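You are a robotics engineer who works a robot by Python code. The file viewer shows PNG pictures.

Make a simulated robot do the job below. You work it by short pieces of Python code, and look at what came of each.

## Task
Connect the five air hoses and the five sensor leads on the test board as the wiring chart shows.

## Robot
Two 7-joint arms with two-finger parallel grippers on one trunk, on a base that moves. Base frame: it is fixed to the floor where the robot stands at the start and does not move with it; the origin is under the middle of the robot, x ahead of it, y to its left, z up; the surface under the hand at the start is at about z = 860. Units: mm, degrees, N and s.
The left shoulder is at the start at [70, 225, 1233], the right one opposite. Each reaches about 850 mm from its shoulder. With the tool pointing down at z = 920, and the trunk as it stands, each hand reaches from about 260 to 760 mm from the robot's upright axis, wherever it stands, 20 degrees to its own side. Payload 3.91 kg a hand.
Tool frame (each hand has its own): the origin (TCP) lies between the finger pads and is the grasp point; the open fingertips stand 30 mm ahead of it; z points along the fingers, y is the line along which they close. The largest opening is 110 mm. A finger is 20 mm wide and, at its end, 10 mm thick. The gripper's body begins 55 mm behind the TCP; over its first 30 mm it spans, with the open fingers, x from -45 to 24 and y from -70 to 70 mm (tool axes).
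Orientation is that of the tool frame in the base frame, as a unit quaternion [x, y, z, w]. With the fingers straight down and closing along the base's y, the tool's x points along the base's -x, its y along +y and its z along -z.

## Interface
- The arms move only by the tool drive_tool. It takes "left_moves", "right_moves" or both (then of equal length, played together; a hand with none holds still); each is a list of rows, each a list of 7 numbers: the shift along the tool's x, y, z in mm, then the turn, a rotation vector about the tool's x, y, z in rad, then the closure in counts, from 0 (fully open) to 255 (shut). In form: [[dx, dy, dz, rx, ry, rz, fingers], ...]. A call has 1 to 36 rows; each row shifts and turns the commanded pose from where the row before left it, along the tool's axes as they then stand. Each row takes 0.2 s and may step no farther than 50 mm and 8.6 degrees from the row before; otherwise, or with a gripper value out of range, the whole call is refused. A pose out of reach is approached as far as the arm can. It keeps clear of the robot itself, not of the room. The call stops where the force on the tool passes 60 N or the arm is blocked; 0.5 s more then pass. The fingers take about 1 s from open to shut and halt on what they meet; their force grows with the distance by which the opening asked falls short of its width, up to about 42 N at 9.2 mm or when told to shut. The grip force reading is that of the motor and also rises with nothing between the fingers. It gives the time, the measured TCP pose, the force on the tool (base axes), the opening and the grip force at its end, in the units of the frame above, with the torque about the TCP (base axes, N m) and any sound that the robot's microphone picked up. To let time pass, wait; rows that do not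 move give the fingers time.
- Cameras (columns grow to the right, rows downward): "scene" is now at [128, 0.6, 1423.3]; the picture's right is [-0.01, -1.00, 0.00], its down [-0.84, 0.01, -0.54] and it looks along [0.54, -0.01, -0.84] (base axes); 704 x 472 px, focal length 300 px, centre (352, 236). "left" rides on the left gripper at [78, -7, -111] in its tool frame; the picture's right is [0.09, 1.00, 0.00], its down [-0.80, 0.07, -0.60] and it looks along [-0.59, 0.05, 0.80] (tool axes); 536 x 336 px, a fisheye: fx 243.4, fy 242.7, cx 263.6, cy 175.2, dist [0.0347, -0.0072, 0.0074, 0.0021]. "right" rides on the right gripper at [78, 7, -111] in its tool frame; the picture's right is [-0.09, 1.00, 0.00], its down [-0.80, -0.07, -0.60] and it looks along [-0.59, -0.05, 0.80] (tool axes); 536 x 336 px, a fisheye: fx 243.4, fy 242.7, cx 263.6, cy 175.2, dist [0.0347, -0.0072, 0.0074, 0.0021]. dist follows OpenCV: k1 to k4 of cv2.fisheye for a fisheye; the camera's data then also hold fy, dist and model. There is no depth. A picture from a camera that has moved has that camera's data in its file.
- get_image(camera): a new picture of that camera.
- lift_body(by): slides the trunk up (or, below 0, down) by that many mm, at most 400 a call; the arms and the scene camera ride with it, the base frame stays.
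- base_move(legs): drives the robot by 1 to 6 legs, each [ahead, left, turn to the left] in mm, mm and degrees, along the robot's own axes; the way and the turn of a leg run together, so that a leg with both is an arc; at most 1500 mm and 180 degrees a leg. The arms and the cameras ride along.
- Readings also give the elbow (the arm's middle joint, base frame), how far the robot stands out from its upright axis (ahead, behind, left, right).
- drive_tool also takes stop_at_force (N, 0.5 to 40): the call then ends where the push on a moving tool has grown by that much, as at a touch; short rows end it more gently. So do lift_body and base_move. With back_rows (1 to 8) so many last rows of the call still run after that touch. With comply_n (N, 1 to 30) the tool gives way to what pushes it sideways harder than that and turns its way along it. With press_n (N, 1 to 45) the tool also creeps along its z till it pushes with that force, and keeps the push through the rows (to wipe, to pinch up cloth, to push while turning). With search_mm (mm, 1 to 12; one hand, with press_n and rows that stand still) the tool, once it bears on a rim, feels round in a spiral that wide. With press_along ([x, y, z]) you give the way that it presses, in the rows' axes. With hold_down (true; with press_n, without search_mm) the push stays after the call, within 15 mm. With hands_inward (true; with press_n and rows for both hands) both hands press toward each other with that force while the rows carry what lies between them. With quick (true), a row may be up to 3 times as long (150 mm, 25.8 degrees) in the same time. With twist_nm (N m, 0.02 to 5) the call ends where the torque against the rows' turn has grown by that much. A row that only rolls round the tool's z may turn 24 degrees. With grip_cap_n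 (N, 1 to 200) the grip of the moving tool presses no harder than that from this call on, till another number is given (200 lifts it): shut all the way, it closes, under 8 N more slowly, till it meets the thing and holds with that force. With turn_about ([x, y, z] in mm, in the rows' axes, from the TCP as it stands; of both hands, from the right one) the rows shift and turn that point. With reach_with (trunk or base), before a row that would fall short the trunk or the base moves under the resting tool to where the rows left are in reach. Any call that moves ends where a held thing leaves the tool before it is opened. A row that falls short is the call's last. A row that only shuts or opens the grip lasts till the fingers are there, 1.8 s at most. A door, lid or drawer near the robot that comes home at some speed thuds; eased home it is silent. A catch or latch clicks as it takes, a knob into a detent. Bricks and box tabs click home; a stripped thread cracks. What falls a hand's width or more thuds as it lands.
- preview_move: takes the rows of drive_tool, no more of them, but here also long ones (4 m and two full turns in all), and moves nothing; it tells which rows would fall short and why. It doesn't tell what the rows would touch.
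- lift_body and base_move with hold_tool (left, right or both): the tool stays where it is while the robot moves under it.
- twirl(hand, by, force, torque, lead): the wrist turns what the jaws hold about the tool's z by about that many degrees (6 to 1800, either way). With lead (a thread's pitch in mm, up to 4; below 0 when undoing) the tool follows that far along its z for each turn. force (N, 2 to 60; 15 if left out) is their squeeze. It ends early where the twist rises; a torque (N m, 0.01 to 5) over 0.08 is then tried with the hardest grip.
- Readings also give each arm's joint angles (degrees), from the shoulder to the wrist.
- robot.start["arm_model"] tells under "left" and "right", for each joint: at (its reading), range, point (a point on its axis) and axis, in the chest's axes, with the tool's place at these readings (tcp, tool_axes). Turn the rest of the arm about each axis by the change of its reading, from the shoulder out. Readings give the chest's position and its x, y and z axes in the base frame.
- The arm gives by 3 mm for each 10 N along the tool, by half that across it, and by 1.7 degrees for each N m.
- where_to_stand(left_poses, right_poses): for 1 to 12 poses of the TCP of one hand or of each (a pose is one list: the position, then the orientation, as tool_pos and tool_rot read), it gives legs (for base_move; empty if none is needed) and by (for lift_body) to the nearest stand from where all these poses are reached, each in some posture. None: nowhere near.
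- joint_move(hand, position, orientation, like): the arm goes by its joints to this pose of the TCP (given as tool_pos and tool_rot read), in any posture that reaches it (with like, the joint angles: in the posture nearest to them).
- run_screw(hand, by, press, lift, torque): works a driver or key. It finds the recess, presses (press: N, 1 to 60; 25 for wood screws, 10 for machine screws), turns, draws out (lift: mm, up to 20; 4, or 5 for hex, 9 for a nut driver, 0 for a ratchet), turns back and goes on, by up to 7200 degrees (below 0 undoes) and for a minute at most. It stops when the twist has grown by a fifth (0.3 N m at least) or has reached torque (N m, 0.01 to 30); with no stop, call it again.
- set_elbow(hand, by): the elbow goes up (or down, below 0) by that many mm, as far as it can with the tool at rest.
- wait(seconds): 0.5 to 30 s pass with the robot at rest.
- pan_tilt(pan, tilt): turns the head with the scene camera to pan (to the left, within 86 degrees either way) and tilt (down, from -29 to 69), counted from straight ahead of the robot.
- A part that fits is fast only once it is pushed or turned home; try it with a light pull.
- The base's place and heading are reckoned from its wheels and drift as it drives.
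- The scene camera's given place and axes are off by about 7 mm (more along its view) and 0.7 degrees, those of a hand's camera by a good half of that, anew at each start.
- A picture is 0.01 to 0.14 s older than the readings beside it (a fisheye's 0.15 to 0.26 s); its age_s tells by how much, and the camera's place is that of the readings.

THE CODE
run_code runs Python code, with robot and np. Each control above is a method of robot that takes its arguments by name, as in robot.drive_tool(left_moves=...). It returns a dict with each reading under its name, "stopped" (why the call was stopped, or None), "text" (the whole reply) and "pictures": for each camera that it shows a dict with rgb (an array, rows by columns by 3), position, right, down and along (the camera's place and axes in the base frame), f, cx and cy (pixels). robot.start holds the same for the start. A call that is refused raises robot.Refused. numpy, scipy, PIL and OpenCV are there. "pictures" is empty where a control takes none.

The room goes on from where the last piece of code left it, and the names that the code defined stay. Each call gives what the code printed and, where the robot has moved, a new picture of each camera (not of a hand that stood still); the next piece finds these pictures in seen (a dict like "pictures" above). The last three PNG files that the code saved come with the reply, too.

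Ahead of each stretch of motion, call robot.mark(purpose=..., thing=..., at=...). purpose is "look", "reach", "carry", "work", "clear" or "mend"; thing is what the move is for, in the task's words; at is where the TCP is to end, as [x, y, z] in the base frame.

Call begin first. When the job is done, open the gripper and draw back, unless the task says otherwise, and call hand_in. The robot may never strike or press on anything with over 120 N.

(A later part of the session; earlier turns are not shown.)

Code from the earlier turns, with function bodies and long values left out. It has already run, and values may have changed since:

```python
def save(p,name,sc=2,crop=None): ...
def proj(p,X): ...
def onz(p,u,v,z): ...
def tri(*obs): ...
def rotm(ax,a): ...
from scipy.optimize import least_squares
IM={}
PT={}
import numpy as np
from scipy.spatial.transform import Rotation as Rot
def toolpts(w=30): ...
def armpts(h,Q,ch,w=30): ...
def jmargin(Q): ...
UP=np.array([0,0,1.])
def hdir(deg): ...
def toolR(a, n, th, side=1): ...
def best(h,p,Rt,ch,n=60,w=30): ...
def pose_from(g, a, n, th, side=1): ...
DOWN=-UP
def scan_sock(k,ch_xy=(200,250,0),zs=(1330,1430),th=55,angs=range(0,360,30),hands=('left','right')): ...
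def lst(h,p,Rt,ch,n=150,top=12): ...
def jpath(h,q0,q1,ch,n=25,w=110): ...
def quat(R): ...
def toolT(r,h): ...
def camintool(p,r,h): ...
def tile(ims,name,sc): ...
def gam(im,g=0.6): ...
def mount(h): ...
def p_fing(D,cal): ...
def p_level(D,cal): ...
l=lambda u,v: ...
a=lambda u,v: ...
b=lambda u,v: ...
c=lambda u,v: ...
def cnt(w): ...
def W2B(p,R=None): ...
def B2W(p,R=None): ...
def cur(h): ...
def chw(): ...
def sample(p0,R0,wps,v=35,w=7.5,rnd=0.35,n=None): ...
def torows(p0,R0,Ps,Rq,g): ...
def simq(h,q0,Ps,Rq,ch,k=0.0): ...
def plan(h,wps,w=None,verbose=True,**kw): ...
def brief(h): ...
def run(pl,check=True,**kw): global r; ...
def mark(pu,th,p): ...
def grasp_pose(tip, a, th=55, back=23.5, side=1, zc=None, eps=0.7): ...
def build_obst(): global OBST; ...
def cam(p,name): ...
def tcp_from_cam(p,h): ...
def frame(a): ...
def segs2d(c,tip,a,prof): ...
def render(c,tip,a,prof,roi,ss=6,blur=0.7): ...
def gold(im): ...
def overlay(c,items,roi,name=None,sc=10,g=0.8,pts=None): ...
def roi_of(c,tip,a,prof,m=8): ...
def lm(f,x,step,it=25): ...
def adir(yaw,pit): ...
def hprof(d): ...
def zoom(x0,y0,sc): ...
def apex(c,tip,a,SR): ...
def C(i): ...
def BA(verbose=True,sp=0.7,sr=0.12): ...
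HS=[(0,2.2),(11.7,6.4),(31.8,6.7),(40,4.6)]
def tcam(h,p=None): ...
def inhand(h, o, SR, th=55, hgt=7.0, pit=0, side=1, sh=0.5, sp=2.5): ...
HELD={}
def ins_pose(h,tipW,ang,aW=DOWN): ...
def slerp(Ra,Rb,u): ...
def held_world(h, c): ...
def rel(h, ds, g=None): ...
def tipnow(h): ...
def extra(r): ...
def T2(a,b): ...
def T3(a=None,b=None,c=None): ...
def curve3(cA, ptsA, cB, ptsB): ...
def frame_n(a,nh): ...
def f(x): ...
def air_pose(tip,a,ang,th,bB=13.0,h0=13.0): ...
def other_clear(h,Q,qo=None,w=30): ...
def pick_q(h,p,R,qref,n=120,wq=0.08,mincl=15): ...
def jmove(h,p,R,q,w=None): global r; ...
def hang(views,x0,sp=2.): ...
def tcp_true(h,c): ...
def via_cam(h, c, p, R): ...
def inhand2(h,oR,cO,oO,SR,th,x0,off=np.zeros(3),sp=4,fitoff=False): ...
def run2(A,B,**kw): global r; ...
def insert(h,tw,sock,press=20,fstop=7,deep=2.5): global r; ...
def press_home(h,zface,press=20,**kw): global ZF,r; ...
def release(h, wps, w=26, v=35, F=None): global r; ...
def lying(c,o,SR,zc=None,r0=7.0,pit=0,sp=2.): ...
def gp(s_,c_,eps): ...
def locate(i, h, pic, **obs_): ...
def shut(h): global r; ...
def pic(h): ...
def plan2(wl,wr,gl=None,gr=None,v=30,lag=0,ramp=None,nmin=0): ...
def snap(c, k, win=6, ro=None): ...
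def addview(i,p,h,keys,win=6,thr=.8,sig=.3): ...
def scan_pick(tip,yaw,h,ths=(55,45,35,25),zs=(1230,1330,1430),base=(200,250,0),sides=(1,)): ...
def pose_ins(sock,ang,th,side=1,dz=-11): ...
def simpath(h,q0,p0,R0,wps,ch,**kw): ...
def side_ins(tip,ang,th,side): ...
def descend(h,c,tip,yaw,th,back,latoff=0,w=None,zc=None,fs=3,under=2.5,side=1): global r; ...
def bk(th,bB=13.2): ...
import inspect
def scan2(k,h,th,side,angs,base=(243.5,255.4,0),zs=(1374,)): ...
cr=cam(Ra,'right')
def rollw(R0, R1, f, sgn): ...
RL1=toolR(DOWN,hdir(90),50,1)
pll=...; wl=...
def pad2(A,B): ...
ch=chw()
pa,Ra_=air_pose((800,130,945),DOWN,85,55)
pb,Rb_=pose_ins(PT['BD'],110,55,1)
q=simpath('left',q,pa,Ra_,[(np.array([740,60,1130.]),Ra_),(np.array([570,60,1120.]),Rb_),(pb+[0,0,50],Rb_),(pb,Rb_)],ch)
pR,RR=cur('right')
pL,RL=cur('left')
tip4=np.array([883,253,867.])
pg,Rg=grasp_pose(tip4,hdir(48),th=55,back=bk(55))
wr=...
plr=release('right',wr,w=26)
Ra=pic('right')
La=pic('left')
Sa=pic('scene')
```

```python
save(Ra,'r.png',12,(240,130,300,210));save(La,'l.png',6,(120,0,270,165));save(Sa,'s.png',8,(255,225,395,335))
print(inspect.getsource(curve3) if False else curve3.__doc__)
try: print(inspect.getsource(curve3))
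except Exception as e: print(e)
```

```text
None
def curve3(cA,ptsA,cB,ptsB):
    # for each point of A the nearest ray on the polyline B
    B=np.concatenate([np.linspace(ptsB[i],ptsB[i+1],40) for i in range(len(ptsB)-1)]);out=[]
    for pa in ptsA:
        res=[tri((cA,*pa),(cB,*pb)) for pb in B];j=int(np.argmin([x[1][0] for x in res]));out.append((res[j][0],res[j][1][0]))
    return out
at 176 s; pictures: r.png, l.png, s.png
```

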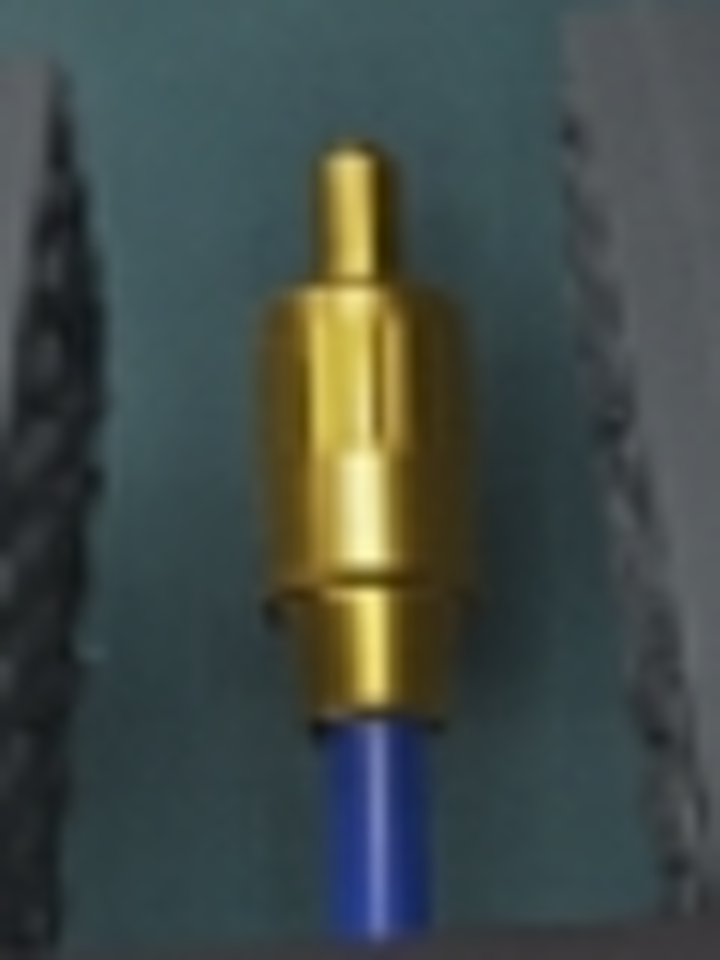

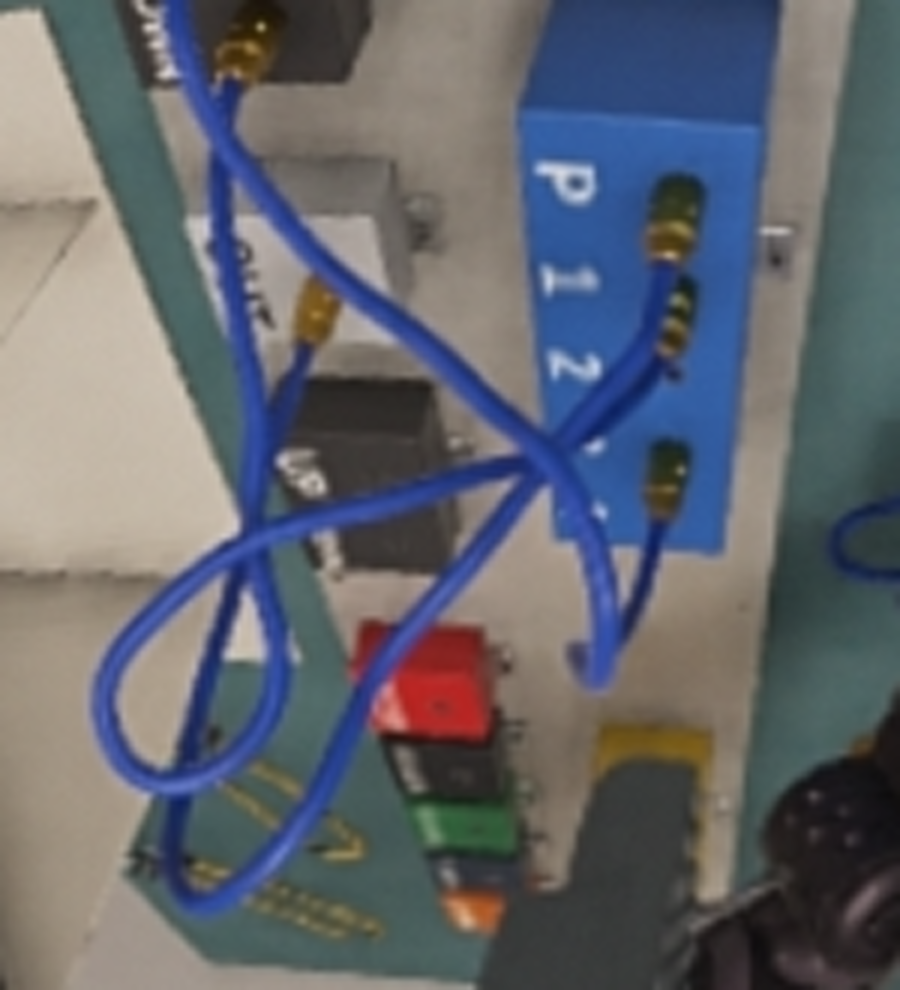

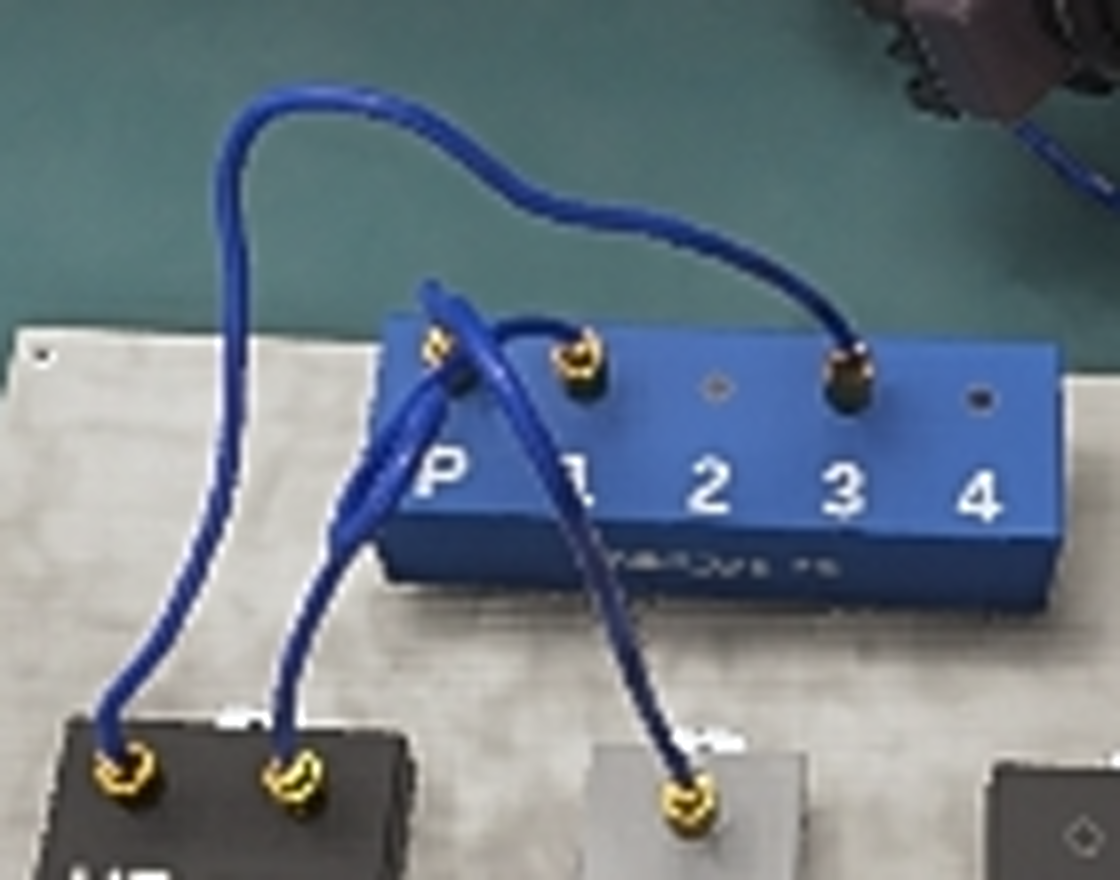

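```python
def d2poly(U,B):
    A_=B[:-1];D=B[1:]-A_;t=np.clip(((U[:,None]-A_)*D).sum(-1)/(D*D).sum(-1),0,1)
    return np.linalg.norm(U[:,None]-A_-t[...,None]*D,axis=-1).min(1)
def fitcab(k0,k1,views,L=400,N=17,h0=28,bulge=(0,0,0),ws=.02):
    a,b=PT[k0]+[0,0,h0],PT[k1]+[0,0,h0];t=np.linspace(0,1,N)[:,None]
    H=np.sqrt(max(L*L-np.sum((a-b)**2),1e3))/2.2
    X0=a+(b-a)*(1-np.cos(np.pi*t))/2+np.sin(np.pi*t)*(np.array([0,0,H])+bulge)
    def f(x):
        X=np.vstack([a,x.reshape(-1,3),b]);e=[]
        for c,B in views:
            U=proj(c,X);e+=[d2poly(U[1:-1],B),d2poly(B,U)]
        s=np.linalg.norm(np.diff(X,axis=0),axis=1);Y=np.vstack([a-[0,0,s.mean()],X,b-[0,0,s.mean()]])
        return np.concatenate(e+[(s-s.mean())*.5,[(s.sum()-L)*.05],(np.diff(Y,2,axis=0)*ws*5).ravel()])
    q=least_squares(f,X0[1:-1].ravel(),loss='soft_l1',max_nfev=80);X=np.vstack([a,q.x.reshape(-1,3),b])
    print(k0,k1,'cost %.1f'%q.cost,'L %.0f'%np.linalg.norm(np.diff(X,axis=0),axis=1).sum(),X[::2].round().astype(int).tolist());return X
cl_=cam(La,'left');cs=cam(Sa,'scene');zl=zoom(120,0,6);zs=zoom(255,225,8)
CAB={}
pa=proj(cl_,PT['AU']+[0,0,28])
CAB['h3']=fitcab('AU','V3',[(cl_,np.vstack([pa,zl((170,0),(195,90),(250,185),(330,275),(430,360),(530,440),(585,520),(605,620),(598,685),(578,655),(615,650),(640,600),(660,520))])),(cs,zs((120,760),(108,715),(165,630),(220,510),(235,350),(232,170),(290,100),(390,105),(480,165),(560,208),(680,232),(790,290),(848,350)))],bulge=(40,30,-20))
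CAB['h1']=fitcab('AD','V1',[(cl_,zl((232,85),(222,200),(235,320),(255,430),(255,540),(280,650),(260,730),(180,785),(115,750),(105,680),(160,590),(260,540),(400,500),(520,465),(610,420),(665,370))),(cs,zs((285,760),(290,660),(335,550),(400,470),(435,405),(480,345),(530,325),(580,345)))],bulge=(-40,0,0))
CAB['h2']=fitcab('OUT','P',[(cl_,zl((308,345),(280,420),(245,550),(205,700),(175,850),(200,905),(280,860),(345,750),(390,650),(480,550),(560,440),(640,350),(668,260))),(cs,zs((688,785),(630,660),(570,500),(510,380),(460,305),(430,290),(440,340)))],bulge=(-20,0,0))
def cabclear(h,Q,w=26,ch=None,keys=None,show=True):
    X,rad=armpts(h,np.asarray(Q,float),chw() if ch is None else ch,w);out={}
    for k,Cc in CAB.items():
        if keys and k not in keys: continue
        D=np.concatenate([np.linspace(Cc[i],Cc[i+1],3)[:-1] for i in range(len(Cc)-1)])
        d=(np.linalg.norm(X[:,:,None]-D[None,None],axis=-1)-rad[None,:,None]-3).min(2);i,j=np.unravel_index(d.argmin(),d.shape);out[k]=(int(d.min()),int(i),int(j))
    if show: print('  cables',out)
    return min([v[0] for v in out.values()]+[999])
o=zoom(240,130,12)((352,140),(358,283),(368,582),(373,716))
cr=cam(Ra,'right');tip,yaw,pit=lying(cr,o,HS)
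```

```text
AU V3 cost 15.0 L 409 [[571, 436, 930], [582, 418, 975], [615, 396, 1007], [655, 392, 1040], [689, 375, 1071], [674, 330, 1068], [668, 287, 1042], [662, 250, 1008], [674, 240, 960]]
AD V1 cost 17.0 L 404 [[568, 390, 930], [577, 381, 978], [592, 363, 1022], [601, 339, 1064], [580, 335, 1102], [576, 355, 1063], [617, 344, 1034], [657, 331, 1004], [678, 315, 960]]
OUT P cost 10.2 L 404 [[561, 284, 930], [562, 287, 980], [565, 293, 1030], [567, 297, 1080], [585, 310, 1122], [619, 332, 1095], [639, 334, 1048], [665, 348, 1007], [681, 353, 960]]
lying [882.2 249.8 867.2  46.    0.6] res [ 0.1  0.5 -0.1 -0.8  0.  -0.3 -0.   0.6 -0.1  0.3]
at 176 s; pictures: none, as the robot has not moved
```

```python
mark('reach','plug of the RIGHT DOWN hose',grasp_pose(tip,hdir(yaw),th=55,back=bk(55))[0])
dz=descend('right',cr,tip,yaw,55,bk(55))
if dz<4: shut('right')
Ra=pic('right');save(Ra,'r.png',10,(230,100,310,200))
```

```text
corner z 860.2 [0.0, 0.3, -1.3] stopped in row 10  xy err [-0.  1.] [  65.   24. -121.   66.   12.   -3.  -95.]
shut 12.4 42.2 [-0.3, -0.4, 1.0]
at 179 s; pictures: scene, right, r.png
```

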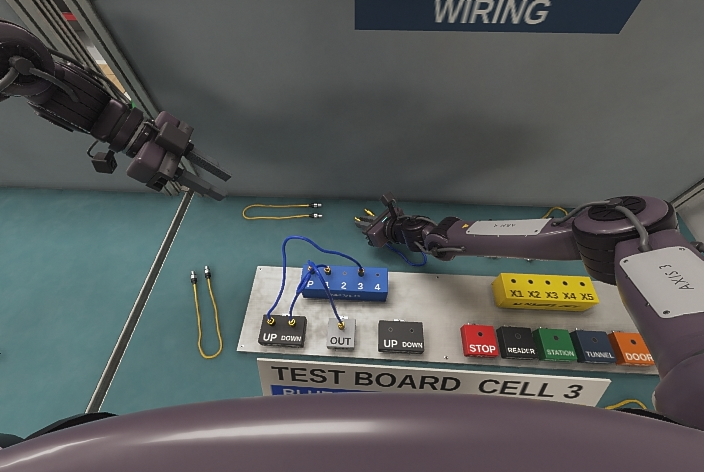

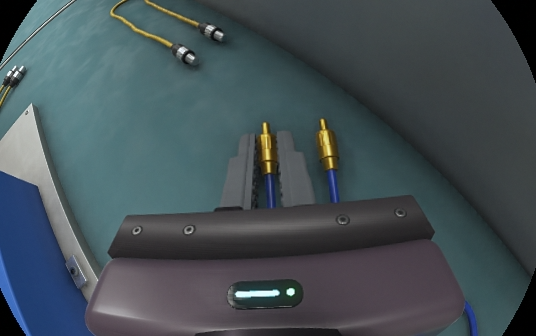

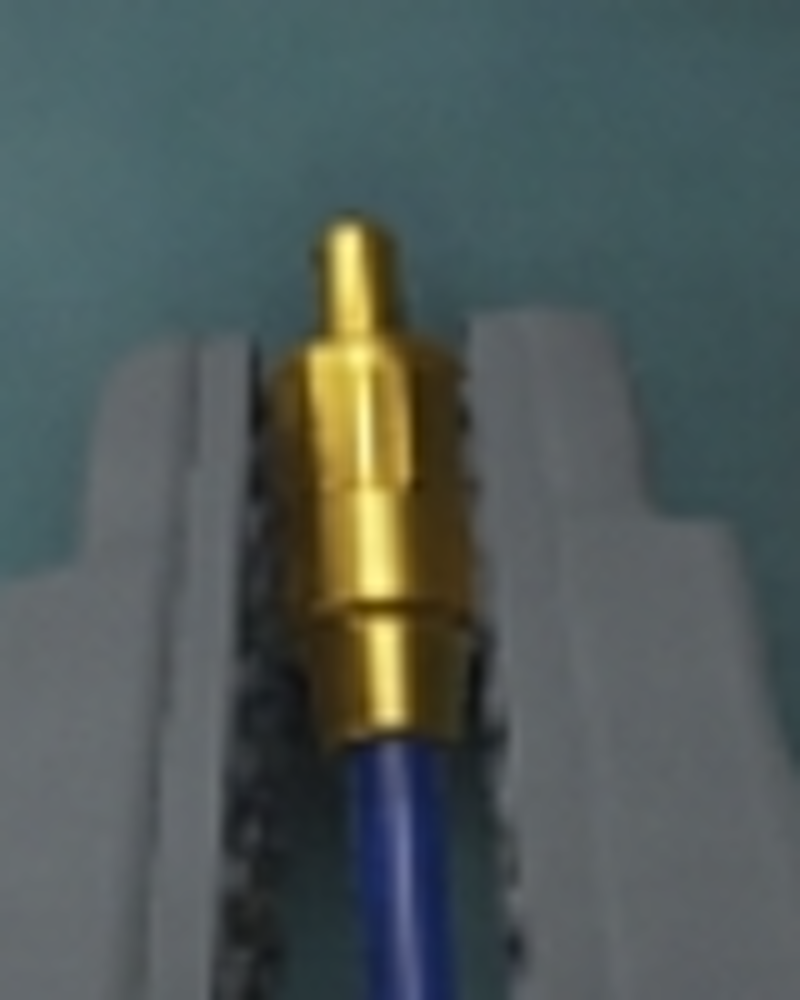

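```python
o=zoom(230,100,10)((352,212),(360,338),(382,603),(393,737))
HELD['right']=inhand('right',o,HS,55,7,0,1);print(HELD['right'])
def vert(hx):
    # tool straight down, its -x toward the heading hx
    x=-hdir(hx);z=DOWN;return np.stack([x,np.cross(z,x),z],1)
p0,R0=cur('right')
pf,Rf=ins_pose('right',(785,30,1212),260)
wr=[(p0+[-3,-3,30],R0),(np.array([835,195,1030.]),slerp(R0,vert(226),.55)),(np.array([820,130,1185.]),vert(205)),(np.array([815,55,1255.]),vert(140)),(pf,Rf)]
pl=plan('right',wr,v=28,ramp=4);cabclear('right',pl['Q']);print(other_clear('right',pl['Q']).min())
print(pl['Q'][::3].round())
```

```text
inhand [24.2  6.9 -0.   0.1  0.5] res [-0.1  0.9  0.2 -1.7  0.1  0.7 -0.1  0.2 -0.1  0.  -0.   0.3]
(array([ 9.6, -0.2, 45.8]), array([ 0.6, -0. ,  0.8]))
plan 33 rows ok True clear 18 wall@16 jm 1 qend [ 112   60 -102   90  -71   37   51]
  cables {'h3': (72, 2, 22), 'h1': (122, 2, 50), 'h2': (143, 2, 50)}
246.26214127724802
[[  65.   24. -121.   66.   12.   -4.  -95.]
 [  78.   30. -120.   81.   -7.   -8.  -89.]
 [  94.   26. -117.   84.  -41.    0.  -75.]
 [ 104.   24. -114.   82.  -62.   11.  -65.]
 [ 112.   18. -114.   72.  -79.   24.  -62.]
 [ 114.   21. -113.   72.  -83.   26.  -45.]
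 [ 119.   23. -117.   73.  -83.   30.  -26.]
 [ 123.   24. -121.   74.  -83.   34.   -7.]
 [ 121.   33. -117.   75.  -83.   37.    8.]
 [ 118.   45. -110.   81.  -79.   38.   26.]
 [ 114.   57. -104.   88.  -73.   37.   45.]]
at 179 s; pictures: none, as the robot has not moved
```

```python
def lean(hx,hl,deg):
    # tool leaning by deg (its top toward the heading hl), its -x toward hx
    return rotm(np.cross(UP,hdir(hl)),np.radians(deg))@vert(hx)
for ln,xx in((25,800),(30,800),(25,770)):
    pf,Rf=ins_pose('right',(785,30,1212),260)
    wr=[(p0+[-3,-3,30],R0),(np.array([830,195,1030.]),lean(220,226,42)),(np.array([xx+10,130,1180.]),lean(195,235,ln)),(np.array([xx,60,1250.]),lean(135,245,ln)),(pf,Rf)]
    pl=plan('right',wr,v=28,ramp=4);cabclear('right',pl['Q'])
    print(pl['Q'][::5].round())
```

```text
plan 31 rows ok True clear 29 table@0 jm 6 qend [103  60 -89  89 -77  33  48]
  cables {'h3': (70, 3, 21), 'h1': (121, 2, 50), 'h2': (143, 2, 50)}
[[  65.   24. -121.   66.   12.   -4.  -95.]
 [  84.   36. -118.   91.  -14.  -10.  -83.]
 [ 101.   42. -109.   99.  -48.    2.  -55.]
 [ 108.   46. -102.   96.  -65.   15.  -29.]
 [ 110.   50.  -97.   93.  -73.   21.    0.]
 [ 107.   55.  -93.   89.  -77.   29.   27.]
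 [ 103.   60.  -89.   89.  -77.   33.   48.]]
plan 31 rows ok True clear 29 table@0 jm 7 qend [104  60 -90  89 -77  33  48]
  cables {'h3': (70, 3, 21), 'h1': (121, 2, 50), 'h2': (143, 2, 50)}
[[  65.   24. -121.   66.   12.   -4.  -95.]
 [  84.   36. -118.   91.  -14.  -10.  -83.]
 [ 100.   45. -109.  100.  -44.    2.  -56.]
 [ 107.   50. -102.   99.  -60.   15.  -29.]
 [ 108.   54.  -96.   95.  -69.   22.    0.]
 [ 106.   57.  -93.   91.  -74.   29.   28.]
 [ 104.   60.  -90.   89.  -77.   33.   48.]]
plan 31 rows ok True clear 29 table@0 jm 8 qend [105  60 -92  89 -76  33  48]
  cables {'h3': (70, 3, 21), 'h1': (121, 2, 50), 'h2': (143, 2, 50)}
[[  65.   24. -121.   66.   12.   -4.  -95.]
 [  84.   36. -118.   91.  -14.  -10.  -83.]
 [ 102.   45. -109.  103.  -48.    0.  -54.]
 [ 109.   50. -102.  103.  -65.   14.  -26.]
 [ 111.   55.  -97.  101.  -73.   21.    4.]
 [ 108.   57.  -94.   93.  -76.   29.   29.]
 [ 105.   60.  -92.   89.  -76.   33.   48.]]
at 179 s; pictures: none, as the robot has not moved
```

```python
pf,Rf=ins_pose('right',(780,30,1208),255)
wr=[(p0+[-3,-3,30],R0),(np.array([825,195,1030.]),lean(220,226,42)),(np.array([795,130,1180.]),lean(195,235,30)),(np.array([785,60,1245.]),lean(135,245,30)),(pf,Rf)]
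RL2=toolR(DOWN,hdir(85),55,1)
wl=[(np.array([790,420,1180.]),RL2),(np.array([815,330,1090.]),RL2)]
A,B=plan2(wl,wr,v=28,ramp=4,lag=-16);cabclear('left',A['Q'],36);cabclear('right',B['Q'])
w2=[ins_pose('right',(660,150,1100),225),ins_pose('right',PT['V2']+[-45,-15,25],200),ins_pose('right',PT['V2']+[0,0,7],198)]
q=simpath('right',B['Q'][-1],pf,Rf,w2,chw());cabclear('right',[q])
```

```text
plan 16 rows ok True clear 70 wall@15 jm 13 qend [ 87  33 -97  74 -59  28  41]
plan 32 rows ok True clear 29 table@0 jm 11 qend [104  63 -90  94 -73  30  56]
between arms 258.0 7
  cables {'h3': (81, 31, 50), 'h1': (137, 31, 1), 'h2': (132, 31, 1)}
  cables {'h3': (69, 3, 21), 'h1': (121, 2, 50), 'h2': (143, 2, 50)}
  sim 15 ok True clear 25 chart@11 jm 6 [  69   22 -103  110  -55  -57  145]
  cables {'h3': (0, 0, 4), 'h1': (5, 0, 34), 'h2': (-4, 0, 32)}
at 179 s; pictures: none, as the robot has not moved
```

```python
mark('carry','RIGHT DOWN hose, lifted so that its other plug hangs free',pf)
run2(A,B)
r=robot.wait(seconds=2)
Ra=pic('right');La=pic('left');Sa=pic('scene')
save(Sa,'s.png',2);save(La,'l.png',2)
```

```text
left t 186.9 stop None pos [ 814.2  330.4 1090.2] F [1.4, -0.2, 0.1] w 35.4 gf 0.0 q [ 87  35 -96  75 -60  27  40] elb [568.4, 630.4, 1361.5] chest z 1376.3 {}
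  err [-0.8  0.4  0.2]
right t 186.9 stop None pos [ 775.1    9.7 1251.5] F [0.2, -0.2, -1.2] w 12.4 gf 42.1 q [104  64 -90  95 -74  30  56] elb [457.3, -236.0, 1411.1] chest z 1376.3 {}
  err [-0.1 -2.5  0.5]
at 191 s; pictures: scene, right, left, s.png, l.png
```

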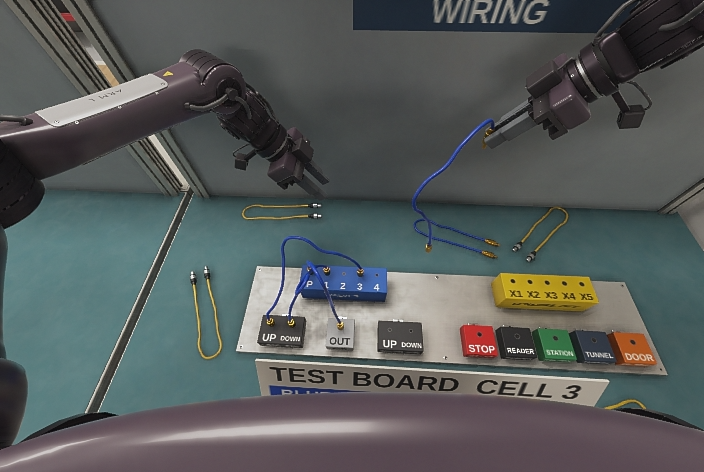

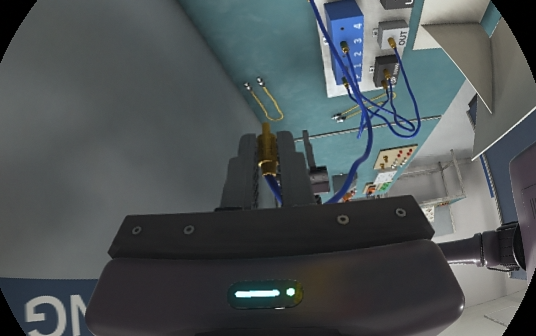

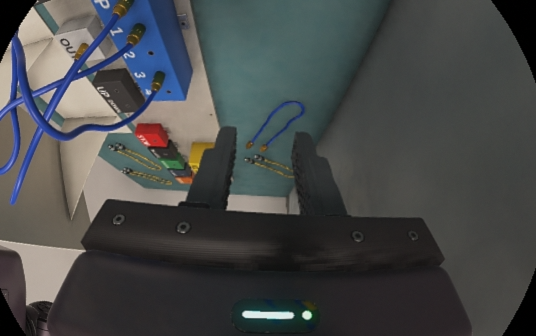

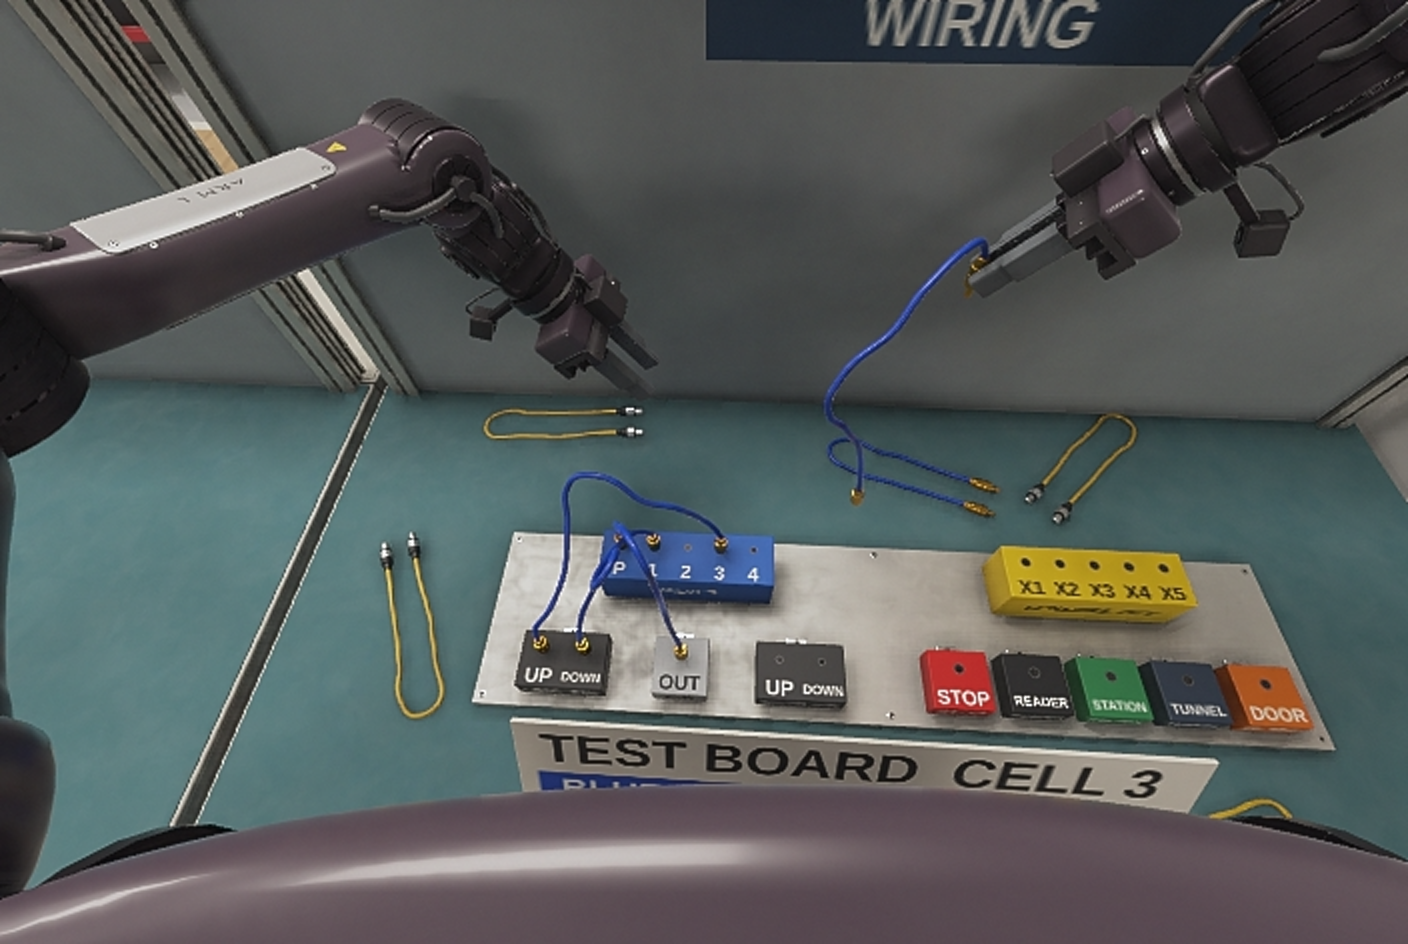

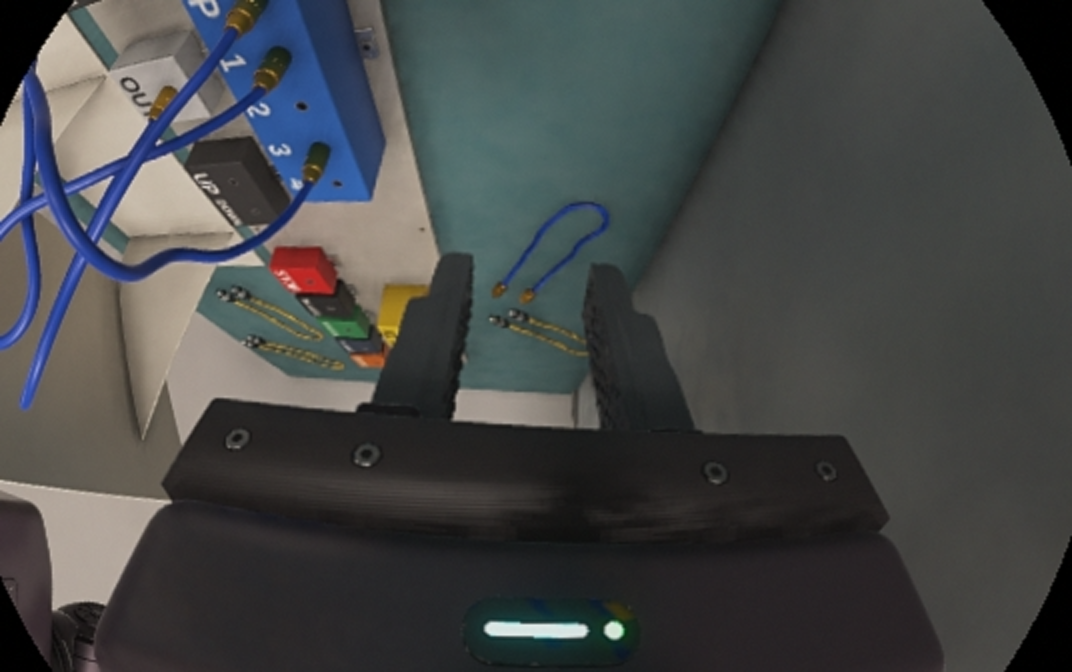

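```python
Sb=pic('scene');cs=cam(Sb,'scene');cl_=cam(La,'left');cr=cam(Ra,'right')
tile([Sa['rgb'][205:262,405:450],Sb['rgb'][205:262,405:450]],'s.png',10)
for z in(900,920,940,960,980,1000):
    X=onz(cs,428,252,z);print(X,proj(cl_,X),proj(cr,X),proj(cr,X+[0,0,80]))
pts=curve3(cs,[(414,205),(416,195),(425,182),(443,170),(457,151)],cr,np.array([(311,0),(325,35),(345,75),(362,105),(370,130),(365,155),(352,175),(335,200)],float))
for p_ in pts: print(p_)
save(Ra,'r.png',2)
```

```text
[747.9  64.  900. ] [236.3 121.9] [277.4 -32.9] [283.9 -10.2]
[736.7  69.6 920. ] [228.8 129.6] [287.  -27.1] [295.3  -2.2]
[725.6  75.3 940. ] [221.  137.8] [297.2 -20.6] [307.4   6.8]
[714.4  80.9 960. ] [212.8 146.4] [307.9 -13.5] [320.1  16.7]
[703.3  86.6 980. ] [204.3 155.5] [319.2  -5.6] [333.5  27.7]
[ 692.1   92.2 1000. ] [195.4 165.2] [331.1   3. ] [347.4  39.7]
(array([ 690.9,  149.5, 1164.7]), 0.0)
(array([ 695.9,  148.9, 1184.5]), 0.0)
(array([ 704.7,  137.2, 1205.8]), 0.0)
(array([ 714.1,  111.1, 1222.3]), 0.0)
(array([ 731.4,   92.5, 1245. ]), 0.1)
at 194 s; pictures: s.png, r.png
```

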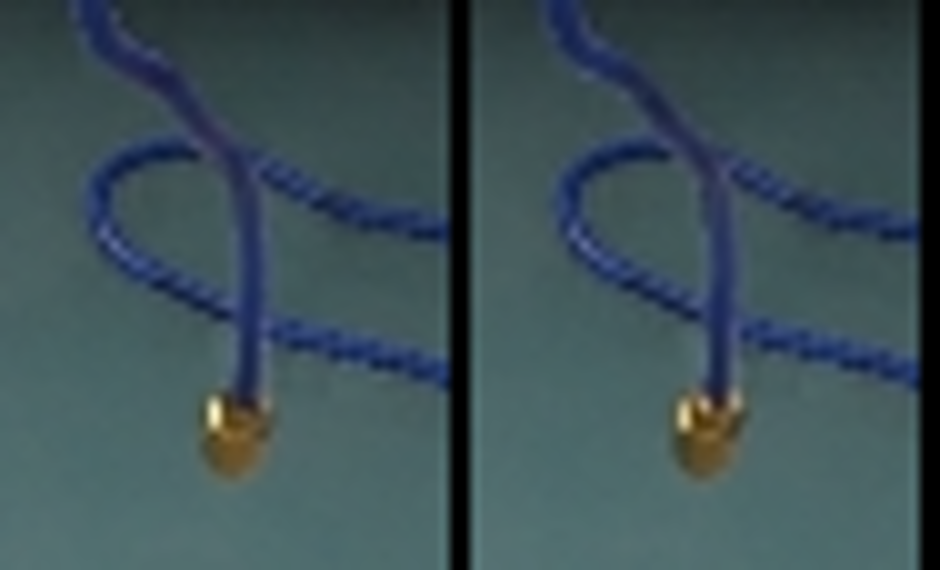

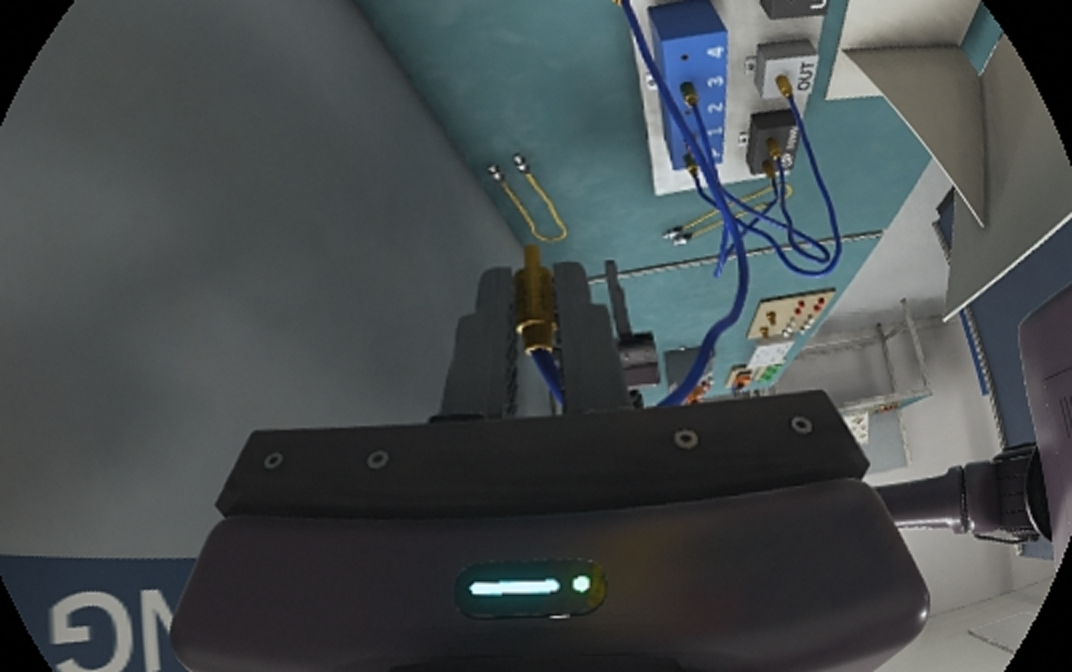

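```python
X,e=tri((cs,428.6,245.5),(cr,309.5,1.5));print(X,e)
X2=curve3(cs,[(429.6,232),(428,220),(422,212)],cr,np.array([(311,0),(325,35),(345,75),(362,105),(370,130)],float));print(X2)
tp=X+[5,-6,-39]
for an in(60,70,80,90):
    pg,Rg=air_pose(tp,DOWN,an,55)
    pl=plan('left',[(np.array([810,220,1030.]),Rg),(pg+70*hdir(an)+[0,0,8],Rg),(pg,Rg)],v=28);cabclear('left',pl['Q'],36);print(an,other_clear('left',pl['Q']).min())
```

```text
[717.5  86.6 988.9] [2.7, 2.7]
[(array([ 715.7,   94.2, 1042.4]), 0.0), (array([ 708.7,  109.4, 1095.5]), 0.1), (array([ 697.3,  130. , 1136.4]), 0.0)]
plan 12 rows ok True clear 52 wall@4 jm 16 qend [  78   -7 -106   48  -54   31   32]
  cables {'h3': (71, 8, 50), 'h1': (119, 7, 50), 'h2': (119, 11, 78)}
60 118.22260402005614
plan 12 rows ok True clear 59 wall@3 jm 23 qend [  76    0 -100   59  -51   20   42]
  cables {'h3': (56, 7, 50), 'h1': (109, 7, 50), 'h2': (110, 11, 78)}
70 130.98627524091745
plan 13 rows ok True clear 66 wall@3 jm 25 qend [ 74   5 -97  67 -48  11  51]
  cables {'h3': (43, 8, 50), 'h1': (88, 9, 67), 'h2': (94, 9, 67)}
80 136.67025143604474
plan 13 rows ok True clear 70 wall@0 jm 25 qend [ 71   8 -95  73 -46   1  60]
  cables {'h3': (28, 9, 67), 'h1': (63, 9, 67), 'h2': (65, 8, 67)}
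90 141.43286369733175
at 194 s; pictures: none, as the robot has not moved
```

```python
pg,Rg=air_pose(tp,DOWN,78,55)
pl=plan('left',[(np.array([790,230,1040.]),Rg),(pg+70*hdir(78)+[0,0,8],Rg)],v=28);cabclear('left',pl['Q'],36)
mark('reach','second plug of the RIGHT DOWN hose',pg)
run(pl)
La=pic('left');Sa=pic('scene');cl_=cam(La,'left');u=proj(cl_,tp);print(u)
save(La,'l.png',12,(235,125,295,210));save(Sa,'s.png',12,(405,220,450,262))
```

```text
plan 9 rows ok True clear 71 wall@0 jm 25 qend [ 76  15 -98  72 -50  15  47]
  cables {'h3': (39, 7, 50), 'h1': (91, 8, 67), 'h2': (93, 8, 67)}
left t 196.8 stop None pos [ 738.8  159.2 1001.7] F [0.0, 0.0, -0.4] w 35.4 gf 0.1 q [ 76  15 -98  74 -50  14  47] elb [600.0, 534.2, 1300.5] chest z 1376.2 {}
  err [-0.8 -2.   0.5] rot [0.3 0.1 0.1]
[262.2 147.1]
at 198 s; pictures: scene, left, l.png, s.png
```

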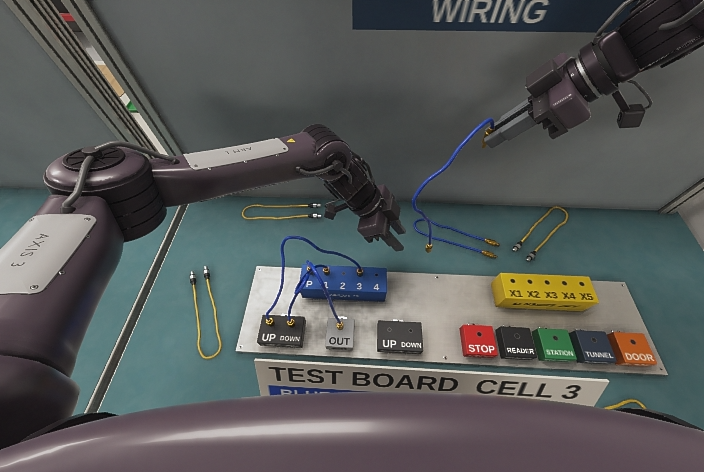

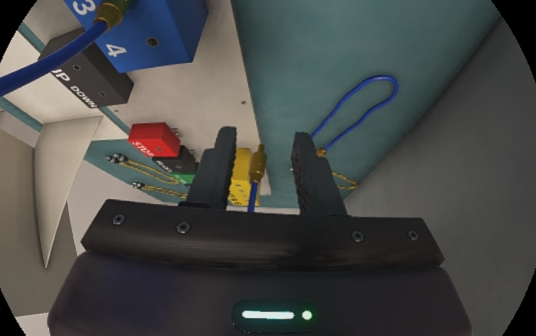

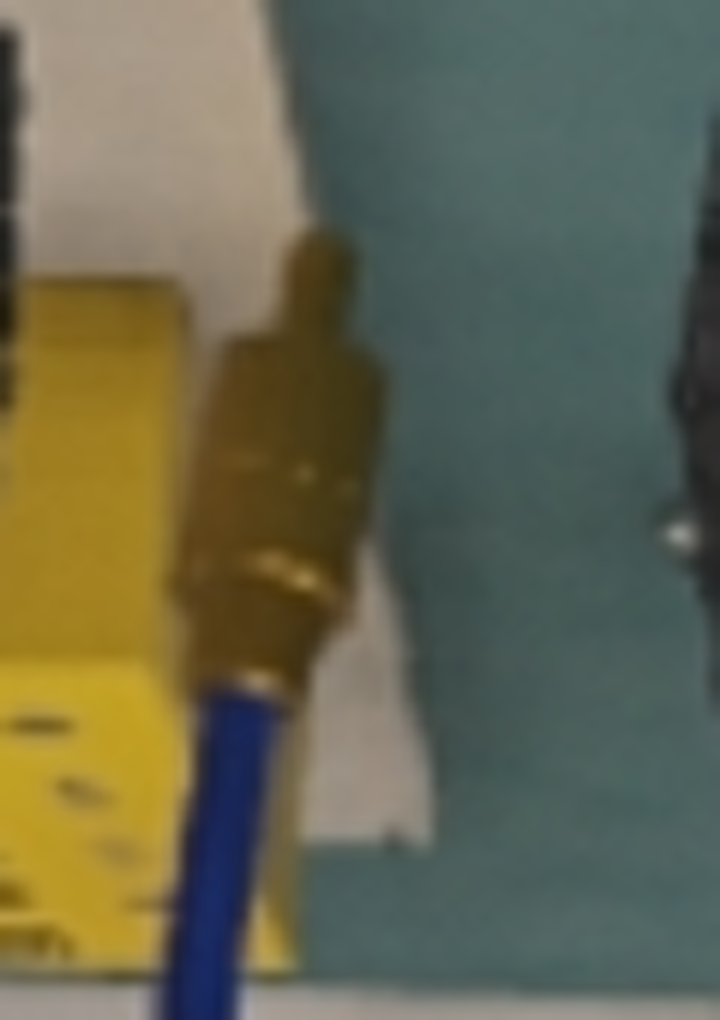

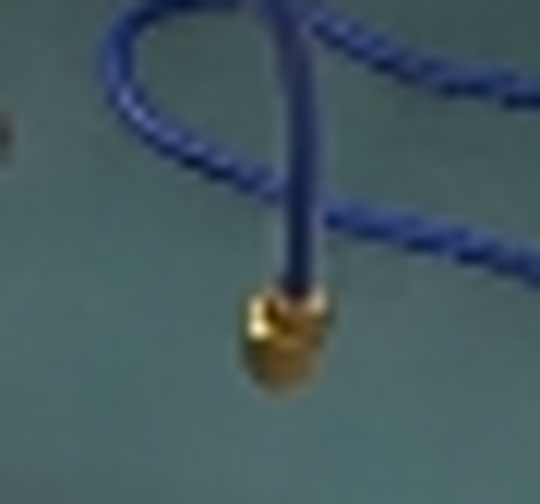

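```python
addview('l33',La,'left',['V4','BU','BD','STOP'])
cl_=C('l33');cs=cam(Sa,'scene')
ol=zoom(235,125,12)((324,228),(305,337),(267,558),(245,678));os_=zoom(405,220,12)((None,None),(275,394),(None,None),(287,322))
tp,aa=hang([(cl_,ol,HS,.4),(cs,os_,HS,.7)],tp,sp=8);print(tp,aa)
pg,Rg=air_pose(tp,aa,78,55);pg,Rg=via_cam('left',cl_,pg,Rg)
pl=plan('left',[(pg,Rg)],v=18);cabclear('left',pl['Q'],36)
```

```text
l33 V4 [-1.1, 0.9] q11.0; BU [-0.7, 0.9] q6.3; BD [-1.0, 0.3] q3.1; STOP [-1.4, 0.0] q4.3
[720.9  77.8 946.3   4.   -8. ] [-0.1  0.7  0.3 -1.6 -0.3  1.1  0.2 -0.2  0.   0.2  0.1  0.1  0.5 -1. ]
[720.9  77.8 946.3] [ 0.1 -0.1 -1. ]
plan 6 rows ok True clear 75 man@5 jm 33 qend [ 70  10 -97  72 -40  10  45]
  cables {'h3': (43, 0, 50), 'h1': (87, 2, 67), 'h2': (77, 5, 79)}
at 198 s; pictures: none, as the robot has not moved
```

```python
run(pl)
La=pic('left');save(La,'l.png',10,(220,100,310,205))
```

```text
left t 202.9 stop None pos [721.   92.6 988.2] F [-1.4, 0.2, -0.7] w 35.4 gf 0.0 q [ 70  10 -96  73 -40   9  44] elb [590.8, 508.4, 1271.7] chest z 1376.1 {}
  err [-0.2 -0.4  0.8] rot [-0.1 -0.   0.2]
at 204 s; pictures: scene, left, l.png
```

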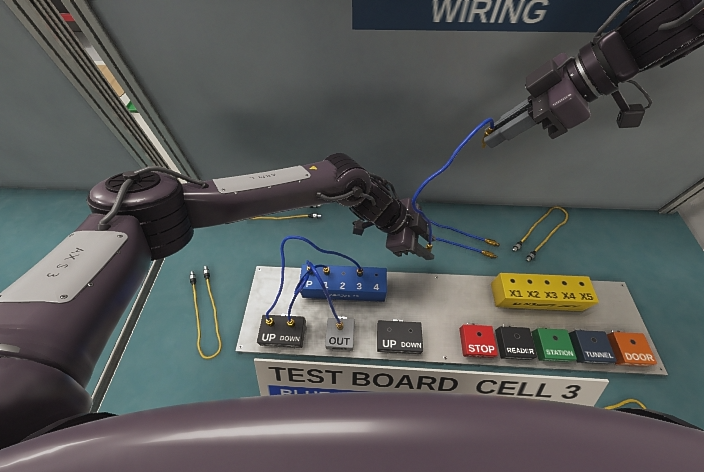

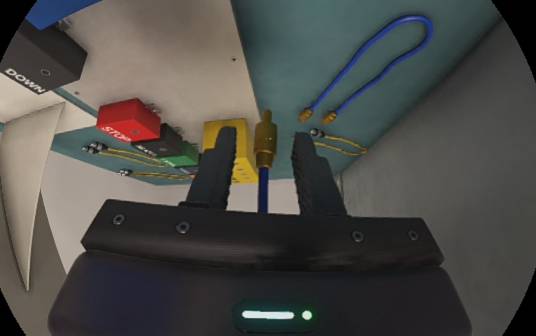

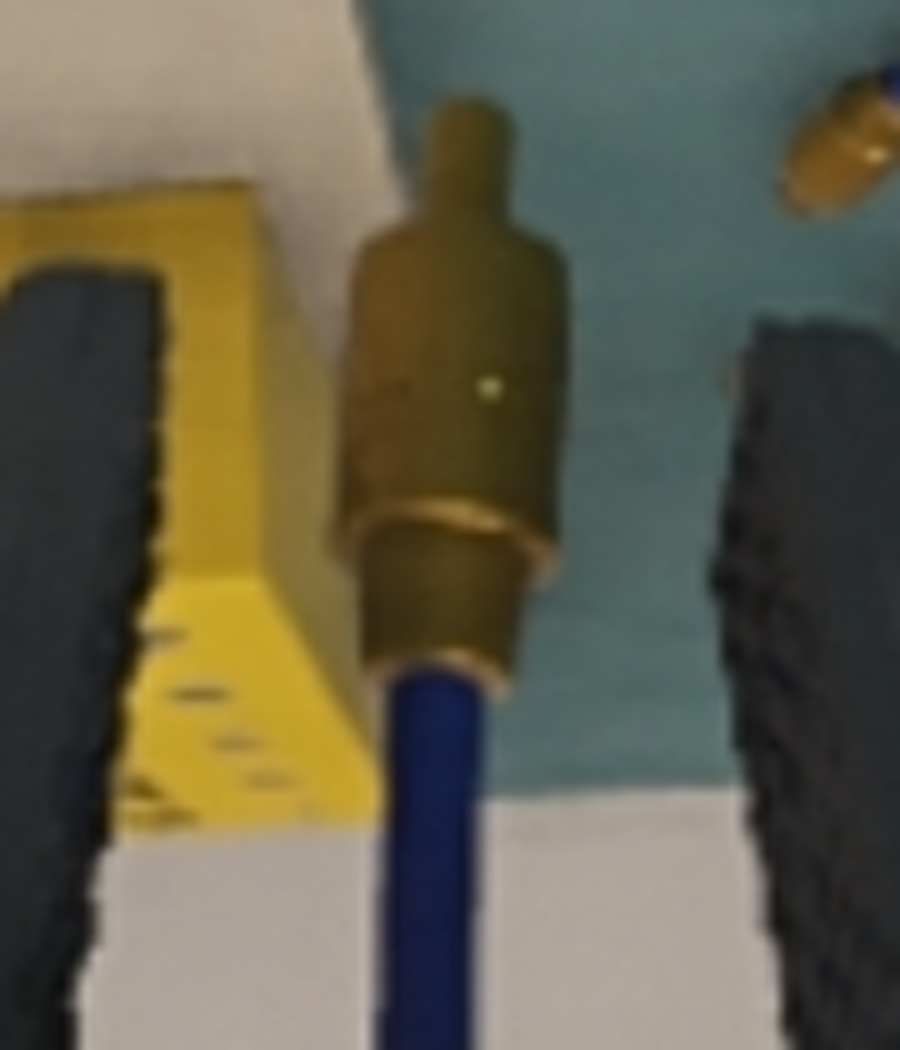

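```python
o=zoom(220,100,10)((473,95),(463,222),(445,505),(436,655))
t_,a_=inhand('left',o,HS,55,13,0,1,4);print(t_,a_)
if 8<t_[0]<20 and t_[2]<52:
    shut('left');La=pic('left');save(La,'l.png',10,(220,100,310,205))
```

```text
inhand [26.9 11.9 -0.1  0.4 -0.5] res [-0.3  0.7  0.3 -1.3  0.   1.1 -0.  -0.5 -0.3  0.2 -0.1 -0.3]
[15.3  0.3 45.1] [0.6 0.  0.8]
shut 12.5 42.0 [0.2, 0.6, -0.3]
at 208 s; pictures: scene, left, l.png
```

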